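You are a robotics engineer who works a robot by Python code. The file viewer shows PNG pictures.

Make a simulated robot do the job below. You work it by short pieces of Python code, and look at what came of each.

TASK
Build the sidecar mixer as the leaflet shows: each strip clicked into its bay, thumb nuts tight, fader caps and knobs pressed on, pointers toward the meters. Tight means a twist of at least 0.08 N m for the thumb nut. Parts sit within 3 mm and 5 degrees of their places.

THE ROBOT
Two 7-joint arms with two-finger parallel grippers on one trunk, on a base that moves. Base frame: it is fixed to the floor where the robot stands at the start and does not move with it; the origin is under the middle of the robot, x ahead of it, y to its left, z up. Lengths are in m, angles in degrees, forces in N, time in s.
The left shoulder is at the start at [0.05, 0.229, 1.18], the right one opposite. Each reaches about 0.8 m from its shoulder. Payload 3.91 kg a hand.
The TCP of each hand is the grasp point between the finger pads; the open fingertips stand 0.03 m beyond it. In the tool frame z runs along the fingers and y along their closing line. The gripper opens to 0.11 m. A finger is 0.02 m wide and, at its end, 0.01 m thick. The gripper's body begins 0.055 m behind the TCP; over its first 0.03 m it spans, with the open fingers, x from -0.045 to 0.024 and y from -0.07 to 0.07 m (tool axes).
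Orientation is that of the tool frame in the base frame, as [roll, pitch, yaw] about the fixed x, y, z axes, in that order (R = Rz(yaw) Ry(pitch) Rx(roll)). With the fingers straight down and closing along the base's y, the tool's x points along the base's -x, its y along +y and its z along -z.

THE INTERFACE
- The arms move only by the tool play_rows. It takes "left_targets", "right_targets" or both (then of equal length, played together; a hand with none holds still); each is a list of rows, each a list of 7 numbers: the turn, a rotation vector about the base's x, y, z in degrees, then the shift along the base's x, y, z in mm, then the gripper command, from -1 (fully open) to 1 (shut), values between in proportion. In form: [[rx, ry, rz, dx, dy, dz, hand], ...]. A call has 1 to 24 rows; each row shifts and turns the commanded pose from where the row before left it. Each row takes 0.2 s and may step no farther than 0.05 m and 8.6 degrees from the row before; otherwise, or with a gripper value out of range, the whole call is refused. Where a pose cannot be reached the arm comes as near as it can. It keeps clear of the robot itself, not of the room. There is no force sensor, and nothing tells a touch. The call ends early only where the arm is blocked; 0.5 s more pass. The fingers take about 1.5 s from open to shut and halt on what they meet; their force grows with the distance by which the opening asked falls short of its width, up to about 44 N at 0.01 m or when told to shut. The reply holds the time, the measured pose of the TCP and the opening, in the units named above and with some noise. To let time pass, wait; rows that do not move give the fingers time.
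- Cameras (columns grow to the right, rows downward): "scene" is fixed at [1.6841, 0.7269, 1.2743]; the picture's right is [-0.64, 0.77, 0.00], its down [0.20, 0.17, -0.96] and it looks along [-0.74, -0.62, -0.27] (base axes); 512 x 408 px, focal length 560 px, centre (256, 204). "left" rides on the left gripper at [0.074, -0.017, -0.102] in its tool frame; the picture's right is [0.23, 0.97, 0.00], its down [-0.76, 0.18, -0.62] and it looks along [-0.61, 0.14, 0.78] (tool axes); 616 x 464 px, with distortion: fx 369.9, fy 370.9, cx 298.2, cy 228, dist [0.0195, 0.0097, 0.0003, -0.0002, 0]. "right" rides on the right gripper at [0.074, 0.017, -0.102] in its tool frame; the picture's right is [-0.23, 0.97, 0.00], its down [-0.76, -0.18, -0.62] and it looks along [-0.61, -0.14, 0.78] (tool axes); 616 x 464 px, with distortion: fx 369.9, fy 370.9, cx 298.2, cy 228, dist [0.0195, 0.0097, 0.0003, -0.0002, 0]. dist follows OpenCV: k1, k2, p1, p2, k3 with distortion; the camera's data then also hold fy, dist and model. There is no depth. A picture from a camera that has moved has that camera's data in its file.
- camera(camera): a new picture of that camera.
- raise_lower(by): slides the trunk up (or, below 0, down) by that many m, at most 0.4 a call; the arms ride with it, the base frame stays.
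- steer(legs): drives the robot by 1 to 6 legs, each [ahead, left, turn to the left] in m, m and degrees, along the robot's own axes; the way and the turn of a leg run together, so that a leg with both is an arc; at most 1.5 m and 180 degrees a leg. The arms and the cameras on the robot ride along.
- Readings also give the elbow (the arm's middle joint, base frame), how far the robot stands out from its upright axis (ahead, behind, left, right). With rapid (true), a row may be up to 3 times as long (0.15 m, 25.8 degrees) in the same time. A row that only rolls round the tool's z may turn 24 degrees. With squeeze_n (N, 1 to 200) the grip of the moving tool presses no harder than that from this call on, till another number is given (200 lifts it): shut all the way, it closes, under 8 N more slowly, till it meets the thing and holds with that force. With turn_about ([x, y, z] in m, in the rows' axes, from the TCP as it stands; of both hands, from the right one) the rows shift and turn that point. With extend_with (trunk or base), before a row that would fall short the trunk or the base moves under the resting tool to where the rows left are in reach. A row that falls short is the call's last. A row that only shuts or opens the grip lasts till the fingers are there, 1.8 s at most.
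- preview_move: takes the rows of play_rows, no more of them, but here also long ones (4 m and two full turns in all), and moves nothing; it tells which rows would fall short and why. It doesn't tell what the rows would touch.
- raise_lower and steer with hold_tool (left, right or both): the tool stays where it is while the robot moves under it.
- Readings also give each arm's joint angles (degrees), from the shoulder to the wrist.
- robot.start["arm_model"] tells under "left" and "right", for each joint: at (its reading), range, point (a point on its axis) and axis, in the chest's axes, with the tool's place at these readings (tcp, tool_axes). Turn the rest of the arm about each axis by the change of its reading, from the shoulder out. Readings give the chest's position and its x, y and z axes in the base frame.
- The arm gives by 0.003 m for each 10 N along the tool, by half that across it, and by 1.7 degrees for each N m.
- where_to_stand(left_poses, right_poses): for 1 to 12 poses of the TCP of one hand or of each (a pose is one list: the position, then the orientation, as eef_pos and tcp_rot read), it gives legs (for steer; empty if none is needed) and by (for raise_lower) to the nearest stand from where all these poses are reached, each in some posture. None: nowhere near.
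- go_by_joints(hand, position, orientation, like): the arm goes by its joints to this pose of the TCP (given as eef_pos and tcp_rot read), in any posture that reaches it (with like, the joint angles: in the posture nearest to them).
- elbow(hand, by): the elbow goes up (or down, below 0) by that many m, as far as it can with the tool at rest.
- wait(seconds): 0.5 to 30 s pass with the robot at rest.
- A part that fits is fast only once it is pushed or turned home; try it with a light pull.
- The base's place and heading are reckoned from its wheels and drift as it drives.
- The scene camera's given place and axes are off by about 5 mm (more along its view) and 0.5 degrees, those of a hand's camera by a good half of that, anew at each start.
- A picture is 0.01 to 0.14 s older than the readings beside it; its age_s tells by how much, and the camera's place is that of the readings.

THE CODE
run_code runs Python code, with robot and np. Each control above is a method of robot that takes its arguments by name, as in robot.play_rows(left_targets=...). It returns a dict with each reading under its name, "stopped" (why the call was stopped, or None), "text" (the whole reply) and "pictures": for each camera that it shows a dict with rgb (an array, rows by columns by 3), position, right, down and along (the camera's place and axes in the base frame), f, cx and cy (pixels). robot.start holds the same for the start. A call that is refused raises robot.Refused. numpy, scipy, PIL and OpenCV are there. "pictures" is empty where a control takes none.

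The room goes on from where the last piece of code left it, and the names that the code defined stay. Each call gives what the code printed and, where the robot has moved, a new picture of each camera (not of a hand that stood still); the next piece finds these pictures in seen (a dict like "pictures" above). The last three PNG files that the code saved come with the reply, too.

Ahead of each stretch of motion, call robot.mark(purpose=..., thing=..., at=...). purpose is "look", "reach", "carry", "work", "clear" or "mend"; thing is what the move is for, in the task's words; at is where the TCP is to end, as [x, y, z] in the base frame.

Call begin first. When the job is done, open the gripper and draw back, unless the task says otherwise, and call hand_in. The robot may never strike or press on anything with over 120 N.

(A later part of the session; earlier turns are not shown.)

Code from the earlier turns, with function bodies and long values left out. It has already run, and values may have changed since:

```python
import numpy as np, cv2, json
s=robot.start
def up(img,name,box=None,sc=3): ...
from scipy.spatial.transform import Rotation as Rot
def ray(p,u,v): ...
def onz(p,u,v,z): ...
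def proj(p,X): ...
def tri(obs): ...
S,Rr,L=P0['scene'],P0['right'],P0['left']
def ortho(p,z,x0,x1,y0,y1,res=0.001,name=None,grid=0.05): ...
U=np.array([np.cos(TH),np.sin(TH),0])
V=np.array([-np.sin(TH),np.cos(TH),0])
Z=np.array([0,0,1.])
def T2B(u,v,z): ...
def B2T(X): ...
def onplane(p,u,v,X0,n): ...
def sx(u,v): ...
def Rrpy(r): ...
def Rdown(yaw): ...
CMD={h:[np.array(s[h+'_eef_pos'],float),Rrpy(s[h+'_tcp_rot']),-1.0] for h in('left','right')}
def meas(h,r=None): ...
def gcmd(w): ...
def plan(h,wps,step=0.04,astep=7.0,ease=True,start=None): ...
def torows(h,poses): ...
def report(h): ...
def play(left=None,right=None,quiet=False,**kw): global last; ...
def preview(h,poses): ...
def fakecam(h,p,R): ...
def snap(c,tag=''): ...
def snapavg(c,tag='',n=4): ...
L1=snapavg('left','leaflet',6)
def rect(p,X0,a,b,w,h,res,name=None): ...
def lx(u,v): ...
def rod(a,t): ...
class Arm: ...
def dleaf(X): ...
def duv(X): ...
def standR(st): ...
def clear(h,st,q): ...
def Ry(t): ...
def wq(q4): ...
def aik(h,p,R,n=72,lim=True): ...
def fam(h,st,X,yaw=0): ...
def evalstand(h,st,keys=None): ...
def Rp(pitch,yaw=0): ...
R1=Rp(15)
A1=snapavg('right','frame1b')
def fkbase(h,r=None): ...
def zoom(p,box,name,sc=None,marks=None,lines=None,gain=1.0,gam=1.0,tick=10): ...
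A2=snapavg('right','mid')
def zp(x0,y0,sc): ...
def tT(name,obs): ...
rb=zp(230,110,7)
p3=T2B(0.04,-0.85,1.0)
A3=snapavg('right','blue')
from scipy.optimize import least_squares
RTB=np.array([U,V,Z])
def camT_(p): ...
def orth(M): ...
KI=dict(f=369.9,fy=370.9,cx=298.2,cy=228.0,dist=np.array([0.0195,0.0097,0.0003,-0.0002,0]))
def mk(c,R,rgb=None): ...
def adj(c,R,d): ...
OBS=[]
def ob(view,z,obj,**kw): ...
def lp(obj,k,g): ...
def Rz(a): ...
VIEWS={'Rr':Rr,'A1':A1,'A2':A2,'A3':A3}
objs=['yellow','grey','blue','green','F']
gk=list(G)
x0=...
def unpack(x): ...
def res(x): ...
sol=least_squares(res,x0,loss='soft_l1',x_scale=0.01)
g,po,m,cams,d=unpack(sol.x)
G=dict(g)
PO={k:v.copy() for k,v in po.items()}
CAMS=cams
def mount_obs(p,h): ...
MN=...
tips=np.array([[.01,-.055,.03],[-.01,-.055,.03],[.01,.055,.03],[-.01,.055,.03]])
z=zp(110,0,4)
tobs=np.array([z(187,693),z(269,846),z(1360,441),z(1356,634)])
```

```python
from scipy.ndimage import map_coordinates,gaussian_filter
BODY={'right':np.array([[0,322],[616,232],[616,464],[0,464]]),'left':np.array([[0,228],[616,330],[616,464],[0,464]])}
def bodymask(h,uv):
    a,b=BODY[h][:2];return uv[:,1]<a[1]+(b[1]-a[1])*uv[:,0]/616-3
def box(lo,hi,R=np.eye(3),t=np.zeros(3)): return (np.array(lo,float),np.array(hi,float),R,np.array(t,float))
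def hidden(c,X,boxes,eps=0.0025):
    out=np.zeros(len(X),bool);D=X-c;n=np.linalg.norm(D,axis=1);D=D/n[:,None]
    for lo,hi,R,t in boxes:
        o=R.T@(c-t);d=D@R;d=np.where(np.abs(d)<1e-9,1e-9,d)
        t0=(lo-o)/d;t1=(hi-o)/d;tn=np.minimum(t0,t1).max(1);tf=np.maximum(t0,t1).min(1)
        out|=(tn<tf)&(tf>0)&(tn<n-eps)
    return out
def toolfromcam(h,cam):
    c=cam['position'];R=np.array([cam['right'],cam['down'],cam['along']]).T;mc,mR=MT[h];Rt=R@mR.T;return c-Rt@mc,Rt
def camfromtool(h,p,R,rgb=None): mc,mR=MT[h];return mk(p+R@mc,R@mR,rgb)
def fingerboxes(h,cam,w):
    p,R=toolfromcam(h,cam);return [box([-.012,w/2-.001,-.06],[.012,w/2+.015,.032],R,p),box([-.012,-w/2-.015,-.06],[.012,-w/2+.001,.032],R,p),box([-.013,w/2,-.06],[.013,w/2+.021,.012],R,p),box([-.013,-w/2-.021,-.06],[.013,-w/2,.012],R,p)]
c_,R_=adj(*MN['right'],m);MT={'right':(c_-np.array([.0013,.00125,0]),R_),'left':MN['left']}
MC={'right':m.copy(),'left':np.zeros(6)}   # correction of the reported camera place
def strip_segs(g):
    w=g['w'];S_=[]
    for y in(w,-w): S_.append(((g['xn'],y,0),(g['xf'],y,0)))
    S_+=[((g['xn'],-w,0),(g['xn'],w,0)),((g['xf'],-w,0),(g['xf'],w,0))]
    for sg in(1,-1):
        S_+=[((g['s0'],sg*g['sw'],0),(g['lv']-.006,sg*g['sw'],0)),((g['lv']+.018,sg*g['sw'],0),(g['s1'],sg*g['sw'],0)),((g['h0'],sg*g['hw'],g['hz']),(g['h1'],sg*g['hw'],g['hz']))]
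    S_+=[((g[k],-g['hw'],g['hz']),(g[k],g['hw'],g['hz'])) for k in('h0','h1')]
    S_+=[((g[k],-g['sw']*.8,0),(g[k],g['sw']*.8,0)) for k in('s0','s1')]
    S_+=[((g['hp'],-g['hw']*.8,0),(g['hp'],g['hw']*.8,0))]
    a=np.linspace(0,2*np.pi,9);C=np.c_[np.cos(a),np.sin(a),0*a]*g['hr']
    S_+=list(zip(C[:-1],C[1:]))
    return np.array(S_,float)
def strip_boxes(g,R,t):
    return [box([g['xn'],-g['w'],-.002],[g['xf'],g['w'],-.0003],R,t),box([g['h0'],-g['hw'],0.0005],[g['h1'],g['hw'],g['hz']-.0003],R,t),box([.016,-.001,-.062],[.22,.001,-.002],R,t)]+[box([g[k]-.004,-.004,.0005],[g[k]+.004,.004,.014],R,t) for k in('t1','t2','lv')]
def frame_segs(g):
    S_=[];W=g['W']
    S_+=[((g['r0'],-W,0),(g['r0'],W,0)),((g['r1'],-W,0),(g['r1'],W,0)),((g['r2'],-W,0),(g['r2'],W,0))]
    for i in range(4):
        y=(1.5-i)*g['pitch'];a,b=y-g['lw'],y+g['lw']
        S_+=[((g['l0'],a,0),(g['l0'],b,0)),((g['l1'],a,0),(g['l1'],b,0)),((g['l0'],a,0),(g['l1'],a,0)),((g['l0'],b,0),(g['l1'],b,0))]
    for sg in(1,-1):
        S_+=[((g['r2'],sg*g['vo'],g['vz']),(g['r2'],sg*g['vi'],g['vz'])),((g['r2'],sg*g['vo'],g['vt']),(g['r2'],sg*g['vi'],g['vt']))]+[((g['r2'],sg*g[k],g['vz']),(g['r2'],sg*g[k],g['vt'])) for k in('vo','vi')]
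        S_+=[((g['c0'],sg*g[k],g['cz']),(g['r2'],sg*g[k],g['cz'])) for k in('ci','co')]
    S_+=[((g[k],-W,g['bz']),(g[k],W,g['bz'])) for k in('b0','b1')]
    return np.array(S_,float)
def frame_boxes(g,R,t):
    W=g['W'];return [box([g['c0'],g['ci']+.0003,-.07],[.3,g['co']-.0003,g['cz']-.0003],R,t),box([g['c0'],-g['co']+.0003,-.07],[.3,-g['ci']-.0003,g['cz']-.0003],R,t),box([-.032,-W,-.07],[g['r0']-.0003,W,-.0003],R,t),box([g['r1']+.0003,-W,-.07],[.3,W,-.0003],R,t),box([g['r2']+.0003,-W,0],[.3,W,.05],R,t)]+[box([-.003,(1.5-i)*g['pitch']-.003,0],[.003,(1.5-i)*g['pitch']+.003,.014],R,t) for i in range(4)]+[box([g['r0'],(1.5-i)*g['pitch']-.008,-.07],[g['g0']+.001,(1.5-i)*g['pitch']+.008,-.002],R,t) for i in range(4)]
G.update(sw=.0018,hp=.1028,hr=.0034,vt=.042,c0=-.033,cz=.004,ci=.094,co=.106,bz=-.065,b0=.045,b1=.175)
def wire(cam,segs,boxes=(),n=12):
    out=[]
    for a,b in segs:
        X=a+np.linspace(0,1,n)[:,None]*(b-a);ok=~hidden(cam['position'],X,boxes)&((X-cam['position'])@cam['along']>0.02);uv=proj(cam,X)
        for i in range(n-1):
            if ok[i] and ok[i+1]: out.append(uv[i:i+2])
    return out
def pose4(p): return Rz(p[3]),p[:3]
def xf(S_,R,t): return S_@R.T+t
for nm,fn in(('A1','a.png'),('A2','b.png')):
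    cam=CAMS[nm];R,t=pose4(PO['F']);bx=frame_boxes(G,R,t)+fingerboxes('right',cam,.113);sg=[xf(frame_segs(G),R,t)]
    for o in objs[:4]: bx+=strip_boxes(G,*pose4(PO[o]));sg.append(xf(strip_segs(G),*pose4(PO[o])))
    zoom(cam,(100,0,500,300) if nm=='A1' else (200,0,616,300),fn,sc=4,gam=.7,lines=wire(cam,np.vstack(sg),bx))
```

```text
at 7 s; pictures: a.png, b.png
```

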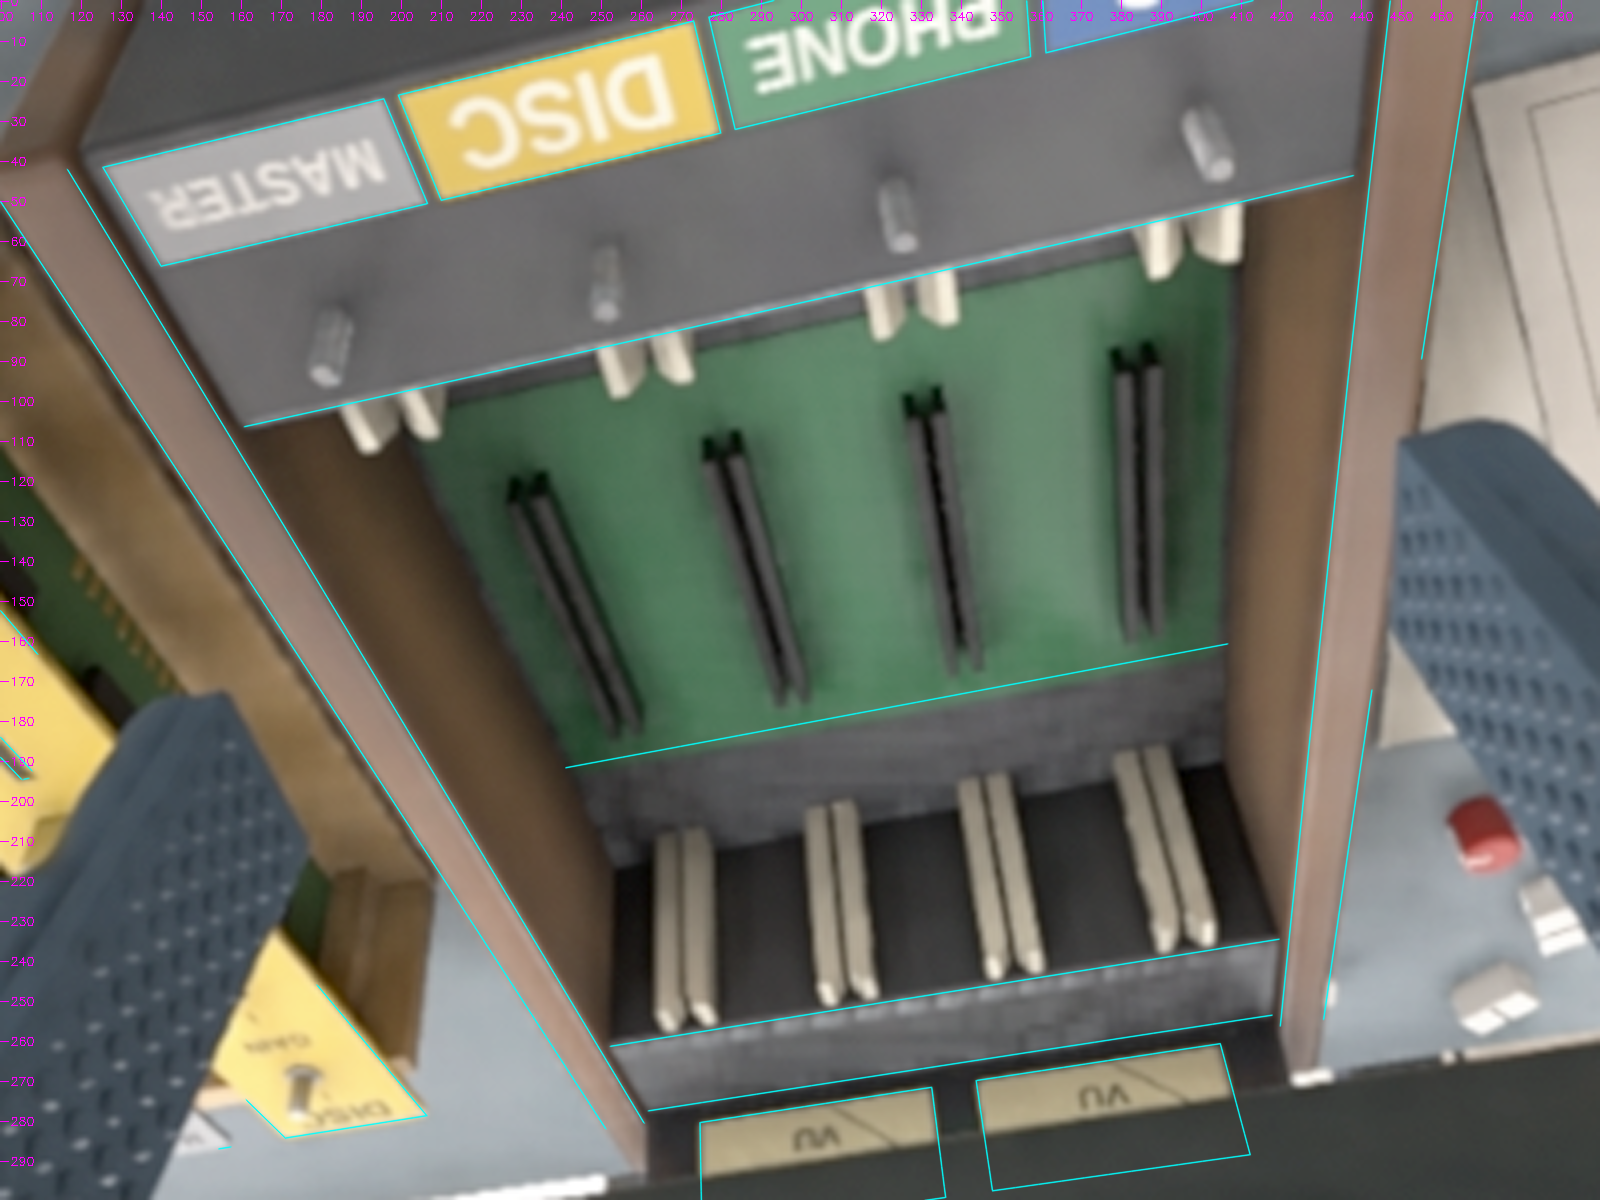

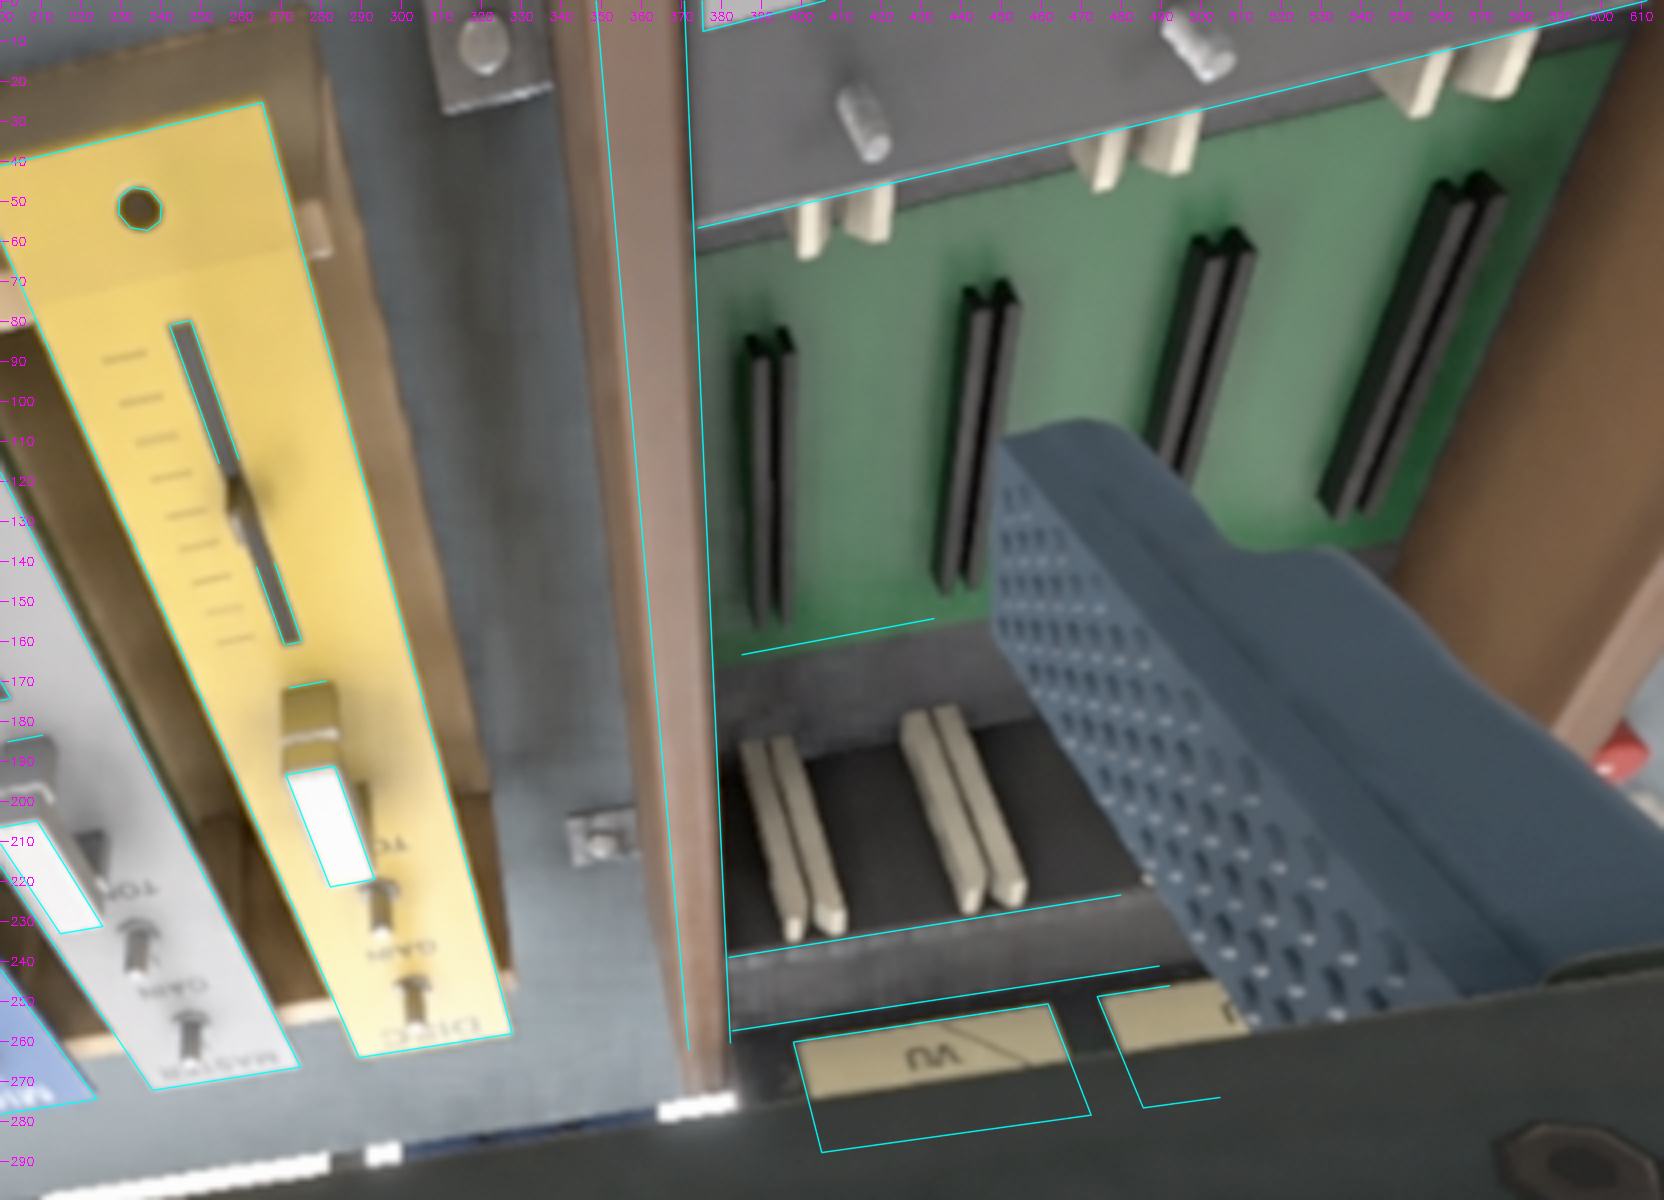

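```python
def frame_sil(g):
    S_=[];N=[]
    for i in range(4):
        y=(1.5-i)*g['pitch']
        for sg in(1,-1):
            yy=y+sg*g['kw']
            S_+=[((g['k0']+.004,yy,g['kz']),(g['k1']-.008,yy,g['kz'])),((g['k0']+.004,yy,g['bz']),(g['k1']-.008,yy,g['bz']))];N+=[((0,sg,0),(0,0,1)),((0,sg,0),(0,0,-1))]
            yy=y+sg*g['gw']
            S_+=[((g['gbx'],yy,-.058),(g['gbx'],yy,-.012)),((g['r1'],yy,-.058),(g['r1'],yy,-.012))];N+=[((0,sg,0),(-1,0,0)),((0,sg,0),(1,0,0))]
    return np.array(S_,float),np.array(N,float)
G.update(kw=.0043,k0=.07,k1=.16,kz=-.057,gw=.0065,b0=.055,b1=.176)
def model(kind,g):
    if kind=='F':
        a=frame_segs(g);b,N=frame_sil(g);return np.vstack([a,b]),np.vstack([np.zeros((len(a),2,3)),N])
    a=strip_segs(g);return a,np.zeros((len(a),2,3))
def prep(cam):
    if 'sm' not in cam: cam['sm']=gaussian_filter((cam['rgb'].astype(float)/255)**1.4*255,(0.6,0.6,0))
    return cam['sm']
def edge_search(im,uv,nrm,rg,thr=3.0):
    tt=np.arange(-rg-1,rg+1.01,0.25);tn=np.c_[-nrm[:,1],nrm[:,0]]
    pr=0
    for o in(-1,0,1):
        Pp=uv[:,None,:]+tt[None,:,None]*nrm[:,None,:]+o*tn[:,None,:]
        pr=pr+np.stack([map_coordinates(im[...,c],[Pp[...,1],Pp[...,0]],order=1,mode='nearest') for c in range(3)],-1)/3
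    gm=np.linalg.norm(pr[:,4:]-pr[:,:-4],axis=2);t2=tt[2:-2];gm=gaussian_filter(gm,(0,1.2),mode='nearest')
    pk=(gm[:,1:-1]>=gm[:,:-2])&(gm[:,1:-1]>gm[:,2:]);sc=np.where(pk,np.sqrt(gm[:,1:-1])*np.exp(-.5*(t2[1:-1]/(rg*.8))**2),0)
    j=sc.argmax(1)+1;i=np.arange(len(uv));a,b,c=gm[i,j-1],gm[i,j],gm[i,j+1]
    off=t2[j]+.25*np.clip(.5*(a-c)/np.minimum(a-2*b+c,-1e-9),-1,1);ok=(sc.max(1)>0)&(b>thr)
    return off,ok,b
def collect(cam,h,segs,N,R,t,boxes,rg,sp_=4):
    S_=xf(segs,R,t);c=cam['position'];idx=[];fr=[]
    for i,(a,b) in enumerate(S_):
        if N[i].any():
            dv=c-(a+b)/2;n1,n2=N[i]@R.T
            if (n1@dv)*(n2@dv)>0: continue
        da,db=(a-c)@cam['along'],(b-c)@cam['along']
        if max(da,db)<0.03: continue
        n=int(np.clip(np.linalg.norm(b-a)*370/max((da+db)/2,.08)/sp_,1,60))
        idx+=[i]*n;fr+=list((np.arange(n)+.5)/n)
    idx=np.array(idx,int);fr=np.array(fr)
    X=S_[idx,0]+fr[:,None]*(S_[idx,1]-S_[idx,0]);dd=S_[idx,1]-S_[idx,0];dd/=np.linalg.norm(dd,axis=1)[:,None]
    dep=(X-c)@cam['along'];uv=proj(cam,X);tg_=proj(cam,X+dd*1e-4)-uv;tg_/=np.linalg.norm(tg_,axis=1)[:,None]+1e-12;nr=np.c_[-tg_[:,1],tg_[:,0]]
    ok=(dep>.03)&(dep>.55*np.linalg.norm(X-c,axis=1))&(uv[:,0]>4)&(uv[:,0]<611)&(uv[:,1]>4)&bodymask(h,uv)&~hidden(c,X,boxes)
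    idx,fr,uv,nr=idx[ok],fr[ok],uv[ok],nr[ok]
    if not len(idx): return idx,fr,uv,nr,np.zeros(0)
    off,ok,mag=edge_search(prep(cam),uv,nr,rg)
    return idx[ok],fr[ok],(uv+off[:,None]*nr)[ok],nr[ok],np.clip(mag[ok]/12,0.3,1)
def eres(cam,segs,R,t,o):
    idx,fr,uv,nr,w=o
    if not len(idx): return np.zeros(0)
    X=xf(segs[idx,0]+fr[:,None]*(segs[idx,1]-segs[idx,0]),R,t);return ((proj(cam,X)-uv)*nr).sum(1)*w
def kind(o): return 'F' if o=='F' else 'S'
def allboxes(g,po):
    bx=[]
    for o,p in po.items(): bx+=(frame_boxes if o=='F' else strip_boxes)(g,*pose4(p))
    return bx
gk=list(G);xs=np.r_[[G[k] for k in gk],np.concatenate([PO[o] for o in objs]),m,d.ravel()];xg=xs[:len(gk)].copy()
for rg in(3,2,1.5):
    g,po,m_,cams,d_=unpack(xs);EO={}
    for vw,cam in cams.items():
        bx=allboxes(g,po)+fingerboxes('right',cam,.113)
        for o in objs: EO[vw,o]=collect(cam,'right',*model(kind(o),g),*pose4(po[o]),bx,rg,6)
    def res2(x):
        g,po,m_,cams,d_=unpack(x);M={k:model(k,g)[0] for k in 'FS'}
        return np.concatenate([res(x)*np.r_[np.full(2*len(OBS),.8),np.ones(30)],(x[:len(gk)]-xg)/.01]+[eres(cams[vw],M[kind(o)],*pose4(po[o]),e)/.5 for (vw,o),e in EO.items()])
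    so=least_squares(res2,xs,loss='cauchy',x_scale=.01,max_nfev=12);xs=so.x
    r=so.fun[2*len(OBS)+30+len(gk):]*.5;print(rg,len(r),np.median(np.abs(r)))
g,po,m_,cams,d_=unpack(xs)
print({k:round(float(v)*1000,1) for k,v in g.items()})
for o in po: print(o,po[o][:3],np.degrees(po[o][3]))
print('mount',m_[:3]*1000,np.degrees(m_[3:]));print(np.c_[d_[:,:3]*1000,np.degrees(d_[:,3:])])
```

```text
3 2679 0.15448175438583758
2 2661 0.14942784608470405
1.5 2635 0.14502776950719914
{'xn': -11.0, 'xf': 249.6, 'w': 22.4, 's0': 19.0, 's1': 91.1, 'h0': 102.8, 'h1': 140.4, 'hw': 5.2, 'hz': 23.9, 't1': 173.5, 't2': 216.4, 'tz': 14.1, 'lv': 52.7, 'lz': 11.8, 'pitch': 46.0, 'sz': 14.0, 'l0': -30.6, 'l1': -15.2, 'lw': 21.7, 'r0': 14.4, 'r1': 221.8, 'r2': 260.4, 'W': 92.8, 'g0': 24.7, 'gy': 5.7, 'gz': -1.9, 'g1': 216.3, 'gbx': 211.4, 'gbz': -66.0, 'vo': 76.8, 'vi': 6.6, 'vz': 7.1, 'sw': 2.2, 'hp': 102.3, 'hr': 3.5, 'vt': 42.0, 'c0': -32.6, 'cz': 1.6, 'ci': 95.1, 'co': 107.1, 'bz': -64.0, 'b0': 52.4, 'b1': 177.6, 'kw': 5.4, 'k0': 70.0, 'k1': 159.9, 'kz': -59.5, 'gw': 7.0}
yellow [ 0.0351 -0.7364  0.8781] -1.0212288167461567
grey [ 0.0341 -0.7983  0.8779] -0.9984775185554282
blue [ 0.0331 -0.8604  0.8776] -0.9523110188029824
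green [ 0.0323 -0.9226  0.8772] -0.8848473650157523
F [ 0.0487 -0.5598  0.8753] -0.9855351096744587
mount [0.6215 1.6697 3.5871] [-0.0383 -0.1611 -0.2193]
[[ 0.7902 -0.272   0.1814  0.0195  0.0575 -0.0174]
 [-0.074   0.1671 -0.4797  0.0516 -0.0354 -0.0053]
 [-0.4016  0.0975  0.1238  0.0006 -0.0554  0.0172]
 [-0.0009  0.1384  0.276  -0.1201 -0.0117 -0.0477]]
at 7 s; pictures: none, as the robot has not moved
```

```python
G=dict(g);PO={k:v.copy() for k,v in po.items()};CAMS=cams;MC['right']=m_.copy()
c_,R_=adj(*MN['right'],m_);cam=mk(c_,R_)
tp=np.array([onz(cam,*q,0.03) for q in tobs]);print(tp*1000)
MT['right']=(c_-np.r_[tp.mean(0)[:2],0],R_)
def dpose(a,b): return np.r_[(a[0]-b[0])*1000,np.degrees(Rot.from_matrix(a[1]@b[1].T).as_rotvec())].round(2)
def toT(p,R): return B2T(p),RTB@R.as_matrix()
def fromT(p,R): return T2B(*p),Rot.from_matrix(RTB.T@R)
for k in('A1','A2','A3'):
    tv=toolfromcam('right',CAMS[k]);print(k,'vis-cmd',dpose(tv,toT(*VIEWS[k]['cmd'])),'vis-meas',dpose(tv,toT(*VIEWS[k]['meas'])))
def RT_(pitch=0,yaw=0): return (Rot.from_euler('z',yaw,degrees=True)*Rot.from_euler('y',-pitch,degrees=True)*Rdown(0)).as_matrix()
GR=(np.array([0.1172,0,0.0369]),RT_(15))   # tool in the strip's frame
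def grasp_pose(o): R,t=pose4(PO[o]);return t+R@GR[0],R@GR[1]
def cmdfor(h,tgt,tv):
    """command that brings the tool, seen at tv, to tgt (both in T)"""
    pc,Rc=toT(*CMD[h][:2]);return fromT(pc+tgt[0]-tv[0],tgt[1]@tv[1].T@Rc)
tv=toolfromcam('right',CAMS['A3']);gp=grasp_pose('blue')
pre=(gp[0]+[-0.006,0,0.028],gp[1])
pb,Rb=cmdfor('right',pre,tv)
robot.mark(purpose='reach',thing='blue MIC strip',at=list(T2B(*gp[0])))
play(right=plan('right',[(pb,Rb,gcmd(0.034))],step=0.02))
B1=snapavg('right','blue pre')
zoom(B1,(150,60,450,300),'a.png',sc=4,gam=.8)
```

```text
[[  9.7857 -56.377   30.    ]
 [ -9.5878 -56.4165  30.    ]
 [  9.9515  57.601   30.    ]
 [ -9.6068  57.7055  30.    ]]
A1 vis-cmd [ 2.89  0.48  1.88  0.11  0.18 -0.06] vis-meas [ 0.33 -0.66  2.38  0.01  0.08  0.01]
A2 vis-cmd [ 0.85 -1.11  3.04  0.19  0.11 -0.01] vis-meas [-0.06  0.86  1.74 -0.   -0.09 -0.06]
A3 vis-cmd [-0.31  0.87  0.61  0.14  0.16  0.01] vis-meas [ 1.06 -0.19  2.91 -0.05 -0.04  0.06]
right t 9.2 pos [ 0.4852 -0.4919  0.9403] T [ 0.1454 -0.8644  0.9403] err mm [ 0.4 -1.4 -1.6] deg [ 0.19  0.43 -0.27] open 0.0341 q [85.1, 75.5, -94.5, 88.7, -99.6, 68.4, -145.5] elbowT [-0.163 -0.998  1.171] stop None
at 9 s; pictures: scene, right, a.png
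```

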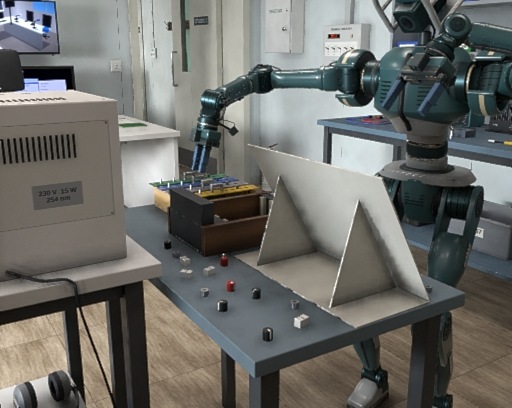

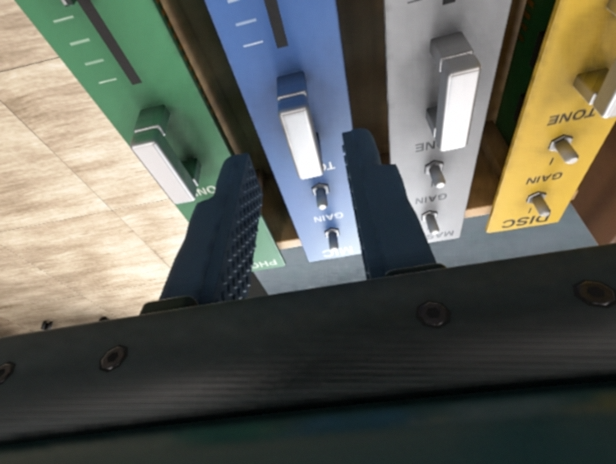

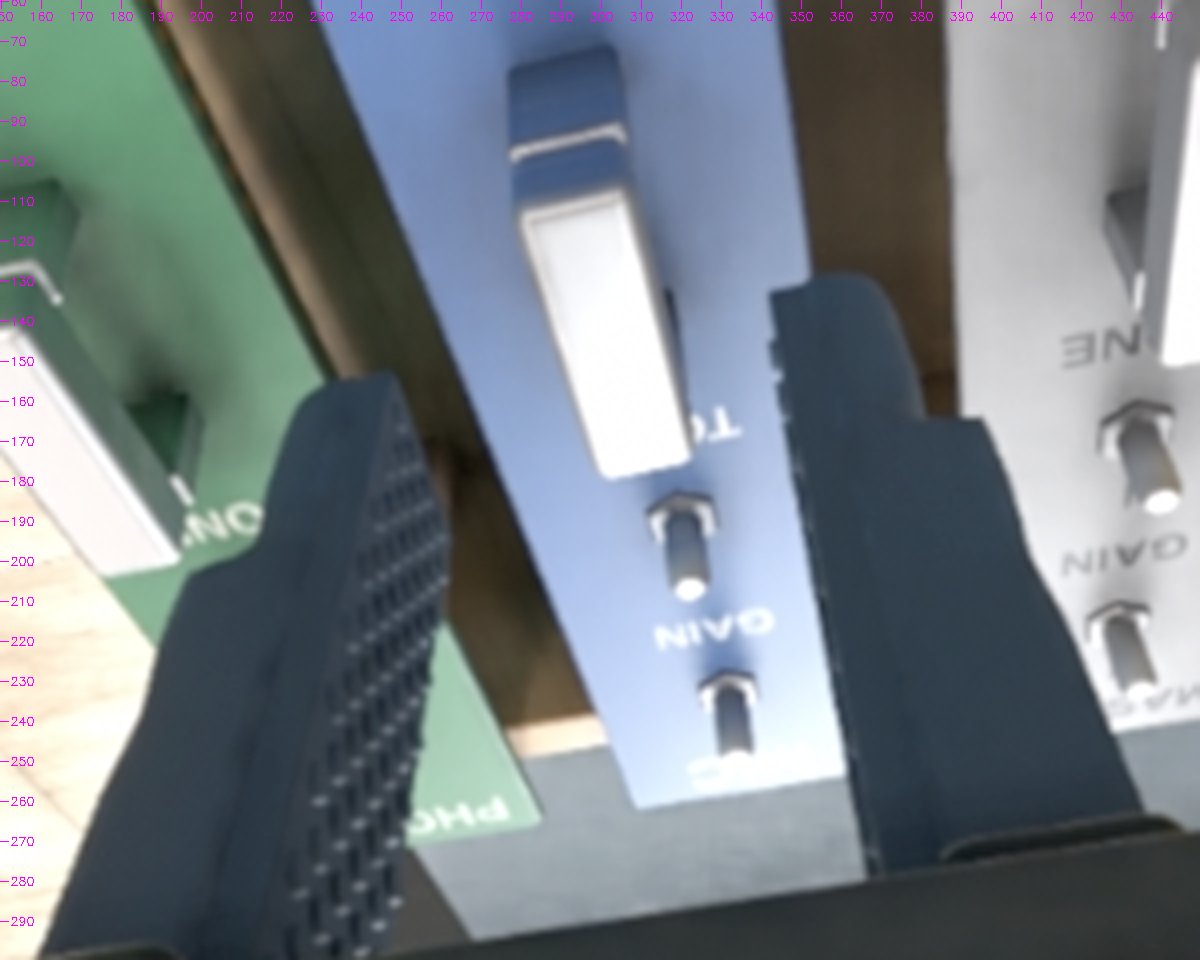

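```python
z=zp(150,60,4);t2=np.array([z(394,372),z(449,523),z(770,292)])
cam=mk(*MT['right'])
for zz in(.026,.028,.03):
    a=np.array([onz(cam,*q,zz) for q in tobs])*1000;b=np.array([onz(cam,*q,zz) for q in t2])*1000;print(zz,a[:,:2].round(1).tolist(),b[:,:2].round(1).tolist(),'travel',b[0,1]-a[0,1],a[2,1]-b[2,1])
def cam0(p):
    c,R=camT_(p);return adj(c,orth(R),MC[p['cam']])
def locate(p,use,w,po=None,extra=(),rgs=(6,4,2.5,1.5),prior=(.0012,.003),c0=None,verbose=True):
    """camera pose (T frame) from the edges of the objects in use"""
    h=p['cam'];po=po or PO;c,R=c0 or cam0(p);x=np.zeros(6);base=mk(c,R,p['rgb']);sm=prep(base);M={o:model(kind(o),G) for o in use}
    for rg in rgs:
        cam=dict(mk(*adj(c,R,x),p['rgb']),sm=sm);bx=allboxes(G,po)+fingerboxes(h,cam,w+.004)+list(extra)
        E={o:collect(cam,h,*M[o],*pose4(po[o]),bx,rg,3) for o in use}
        f=lambda x:np.concatenate([eres(mk(*adj(c,R,x)),M[o][0],*pose4(po[o]),e)/max(.5,rg/4) for o,e in E.items()]+[x/np.repeat(prior,3)*2])
        so=least_squares(f,x,loss='cauchy',x_scale=.001);x=so.x
    cam=dict(mk(*adj(c,R,x),p['rgb']),sm=sm,cam=h);cam['bx']=bx
    if verbose: print('locate n',len(so.fun),'med px %.2f'%(np.median(np.abs(so.fun))*.5),'corr',(R@x[:3]*1000).round(2),np.degrees(R@x[3:]).round(2),'sd mm',(np.sqrt(np.diag(np.linalg.inv(so.jac.T@so.jac)))[:3]*1000).round(2))
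    p['fit']=cam;return cam
def show(cam,use,name,box_=(0,0,616,310),sc=None,po=None,gam=.8,more=(),marks=None):
    po=po or PO;sg=[xf(frame_segs(G) if o=='F' else strip_segs(G),*pose4(po[o])) for o in use]
    zoom(cam,box_,name,sc=sc,gam=gam,lines=(wire(cam,np.vstack(sg),cam.get('bx',()),30) if sg else [])+list(more),tick=20,marks=marks)
cam=locate(B1,objs[:4],.034);tv=toolfromcam('right',cam)
print('vis-pre',dpose(tv,pre),'vis-cmd',dpose(tv,toT(*B1['cmd'])),'vis-meas',dpose(tv,toT(*B1['meas'])))
show(cam,objs[:4],'a.png',(100,0,600,290),3)
```

```text
0.026 [[11.5, -54.8], [-7.3, -54.8], [11.7, 55.7], [-7.3, 55.8]] [[11.9, -17.3], [-5.3, -17.0], [11.9, 18.3]] travel 37.496263249769925 37.40242132251535
0.028 [[10.6, -55.9], [-8.5, -55.9], [10.7, 56.3], [-8.5, 56.4]] [[11.0, -17.8], [-6.5, -17.5], [10.9, 18.4]] travel 38.0903581733682 37.99502940428536
0.03 [[9.7, -57.0], [-9.7, -57.0], [9.8, 57.0], [-9.7, 57.1]] [[10.0, -18.3], [-7.7, -18.1], [10.0, 18.4]] travel 38.68445309696646 38.587637486055385
locate n 556 med px 0.18 corr [-0.    0.79 -2.62] [-0.03  0.02 -0.03] sd mm [0.08 0.1  0.06]
vis-pre [ 1.48 -1.27  0.02 -0.17  0.13 -0.3 ] vis-cmd [ 1.17 -0.4   0.63 -0.03  0.29 -0.29] vis-meas [ 0.4   0.82  2.21 -0.08 -0.17 -0.02]
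at 9 s; pictures: a.png
```

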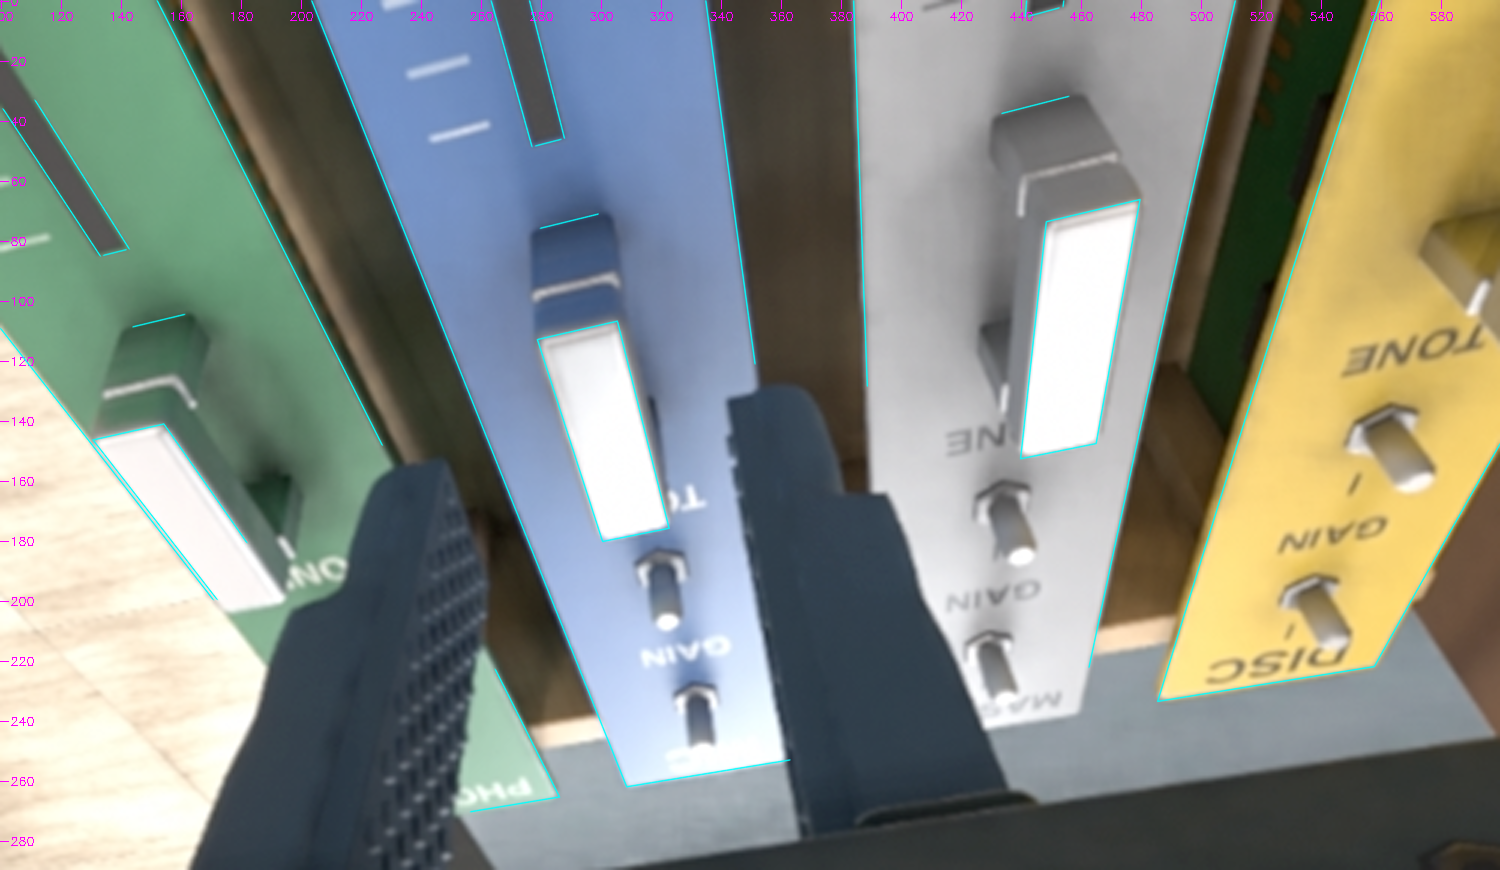

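```python
pb,Rb=cmdfor('right',gp,tv)
ps=plan('right',[(pb,Rb,gcmd(0.026))],step=0.012)
ps+=[(pb,Rb,1.0)]
play(right=ps)
B2=snapavg('right','blue gripped')
cam=locate(B2,['yellow','grey','green'],.010);tv=toolfromcam('right',cam);print('vis-gp',dpose(tv,gp),'vis-meas',dpose(tv,toT(*B2['meas'])))
show(cam,objs[:4],'a.png',(100,0,600,290),3)
```

```text
right t 11.0 pos [ 0.4893 -0.4904  0.9137] T [ 0.1488 -0.8617  0.9137] err mm [-0.2  0.3 -0.2] deg [ 0.18  0.03 -0.18] open 0.0114 q [81.9, 74.2, -95.4, 86.9, -100.2, 63.8, -145.5] elbowT [-0.161 -0.996  1.168] stop None
locate n 377 med px 0.25 corr [-0.84  1.2  -0.75] [-0.11 -0.17  0.03] sd mm [0.1  0.15 0.06]
vis-gp [-1.37  0.46  0.79  0.06 -0.51  0.04] vis-meas [ 0.11 -0.12  1.58 -0.13 -0.31 -0.06]
at 11 s; pictures: scene, right, a.png
```

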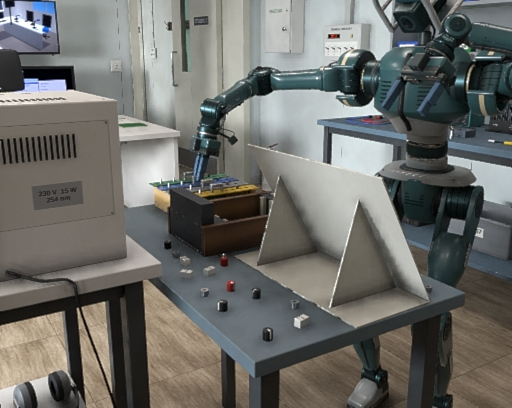

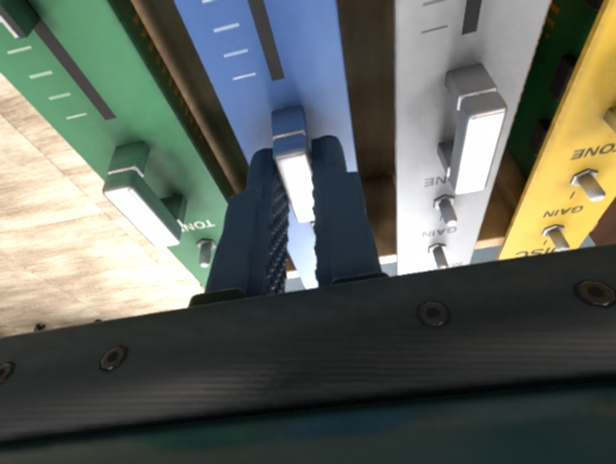

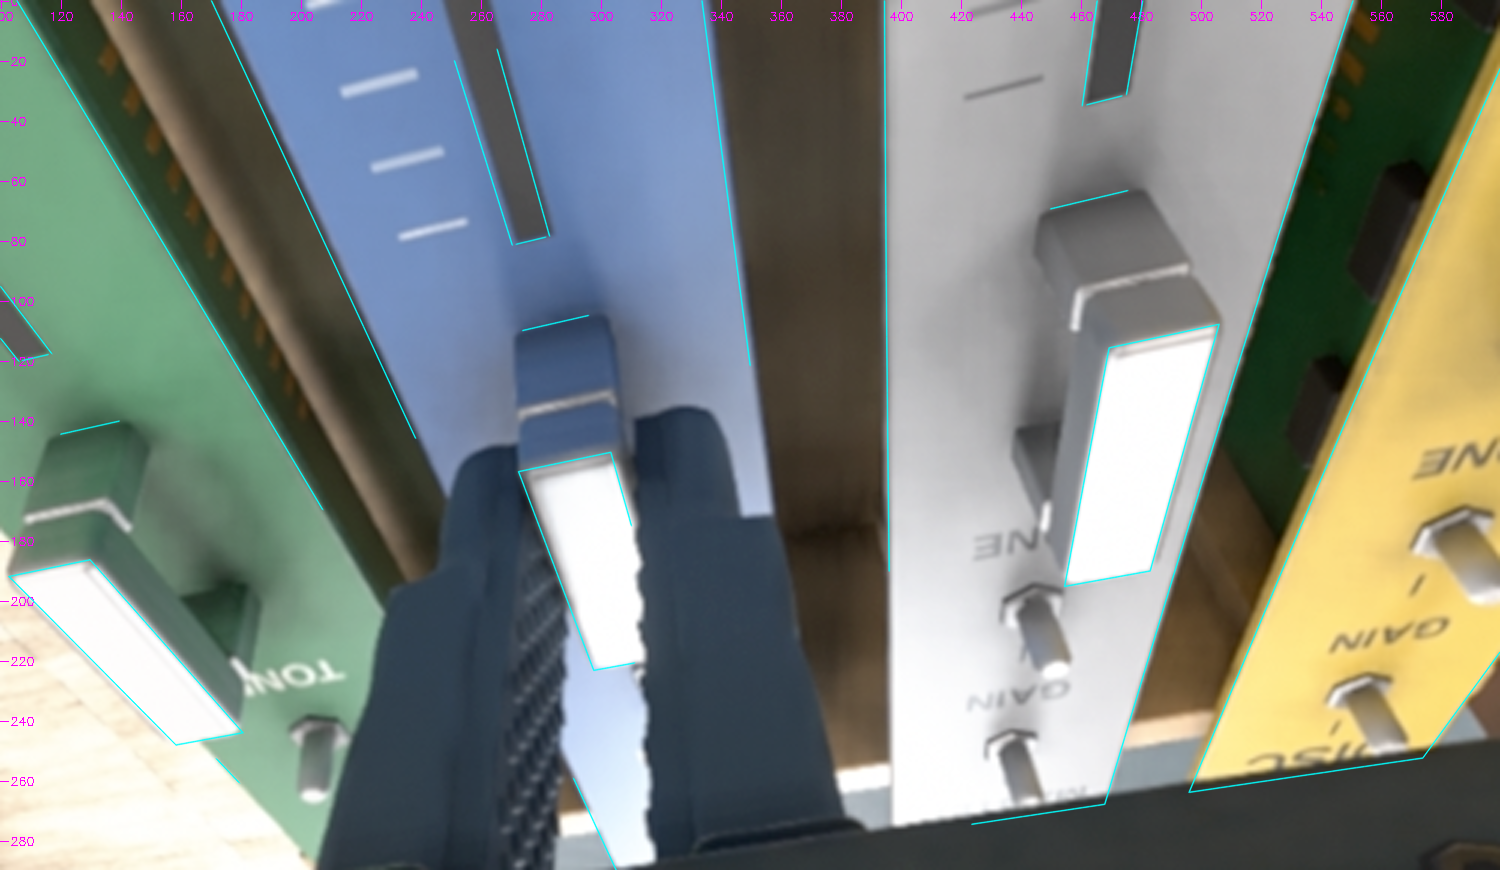

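```python
def camRt(cam): return cam['position'],np.array([cam['right'],cam['down'],cam['along']]).T
def fit_held(p,cam,R,t,w,rgs=(4,2.5,1.5),prior=(.001,.003),verbose=True):
    """pose (R,t) of the held strip, in T, given the camera"""
    h=p['cam'];M=model('S',G);x=np.zeros(6);c0=np.array([0.12,0,0.02])
    def ps(x):
        R2=R@Rot.from_rotvec(x[3:]).as_matrix();return R2,t+R@c0+R@x[:3]-R2@c0
    for rg in rgs:
        bx=strip_boxes(G,*ps(x))[1:2]+fingerboxes(h,cam,w+.004);e=collect(cam,h,*M,*ps(x),bx,rg,2)
        so=least_squares(lambda x:np.r_[eres(cam,M[0],*ps(x),e)/max(.5,rg/4),x/np.repeat(prior,3)*3],x,loss='cauchy',x_scale=.001);x=so.x
    if verbose: print('held n',len(so.fun),'med %.2f'%(np.median(np.abs(so.fun))*.5),(x[:3]*1000).round(2),np.degrees(x[3:]).round(2))
    return ps(x)
def rel(a,b): return a[1].T@(b[0]-a[0]),a[1].T@b[1]     # pose b in frame a, poses as (t,R)
def comp(a,b): return a[0]+a[1]@b[0],a[1]@b[1]
def inv(a): return -a[1].T@a[0],a[1].T
Rs,ts=fit_held(B2,cam,*pose4(PO['blue']),.0114)
HELD=rel(tv,(ts,Rs))
def baypose(i,dz=0):
    R,t=pose4(PO['F']);return t+R@np.array([0,(2.5-i)*G['pitch'],0.002+dz]),R
def tool_for(strip_pose): return comp(strip_pose,inv(HELD))
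hov=tool_for(baypose(1,0.088))
pc,Rc=toT(*CMD['right'][:2])
pb,Rb=cmdfor('right',hov,tv)
p0=CMD['right'][0];R0=CMD['right'][1]
ps=plan('right',[(p0+[0,0,.07],R0,1)],step=0.02,ease=False)
ps=[(p0+[0,0,.006],R0,1)]+ps
ps+=plan('right',[(p0+[0,0,.098]+V*.008,R0,1),(p0+[0,0,.108]+V*.04,R0,1),(pb+[0,0,.02]-V*.08,Rb,1),(pb,Rb,1)],step=0.04,start=ps[-1])
preview('right',ps)
robot.mark(purpose='carry',thing='blue MIC strip',at=list(T2B(*tool_for(baypose(1))[0])))
play(right=ps)
B3=snapavg('right','blue hover');Lh=snapavg('left','watch')
del PO['blue']
def heldboxes(tv): t,R=comp(tv,HELD);return strip_boxes(G,R,t)
c0=camRt(camfromtool('right',*toT(*B3['meas'])))
def loc_hold(p,w=.0114,use=('F',),**kw):
    pm,Rm=toT(*p['meas']);pm=pm+BIAS[p['cam']];c0=camRt(camfromtool(p['cam'],pm,Rm))
    cam=locate(p,list(use),w,extra=heldboxes((pm,Rm)),c0=c0,**kw);tv=toolfromcam(p['cam'],cam)
    t,R=comp(tv,HELD);R,t=fit_held(p,cam,R,t,w);return cam,tv,(t,R)
BIAS={'right':np.array([.0003,.0002,.0021]),'left':np.zeros(3)}
cam,tv,sp_=loc_hold(B3)
print('strip - bay',dpose(sp_,baypose(1)))
show(cam,['F'],'a.png',(0,0,616,310),2,more=wire(cam,xf(strip_segs(G),sp_[1],sp_[0]),fingerboxes('right',cam,.015),30))
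up(seen['scene']['rgb'],'b.png',(130,100,330,270),6)
zoom(Lh,(0,0,200,160),'c.png',sc=6)
```

```text
held n 205 med 0.17 [ 0.25  0.48 -0.28] [ 0.01  0.   -0.09]
every row is in reach
right t 14.7 pos [ 0.6161 -0.1445  1.0016] T [ 0.1645 -0.4937  1.0016] err mm [-1.3 -0.4 -0.3] deg [ 0.19  0.03 -0.04] open 0.0114 q [94.0, 22.3, -95.4, 68.0, -98.9, 81.1, -114.8] elbowT [-0.039 -0.751  1.193] stop None
locate n 323 med px 0.18 corr [-2.23  0.79 -3.09] [-0.48 -0.43  0.18] sd mm [0.41 0.89 0.35]
held n 193 med 0.19 [ 0.11 -0.12 -0.22] [ 0.01 -0.01  0.  ]
strip - bay [-2.06 -1.33 85.67 -0.32 -0.13  0.39]
at 15 s; pictures: scene, right, a.png, b.png, c.png
```

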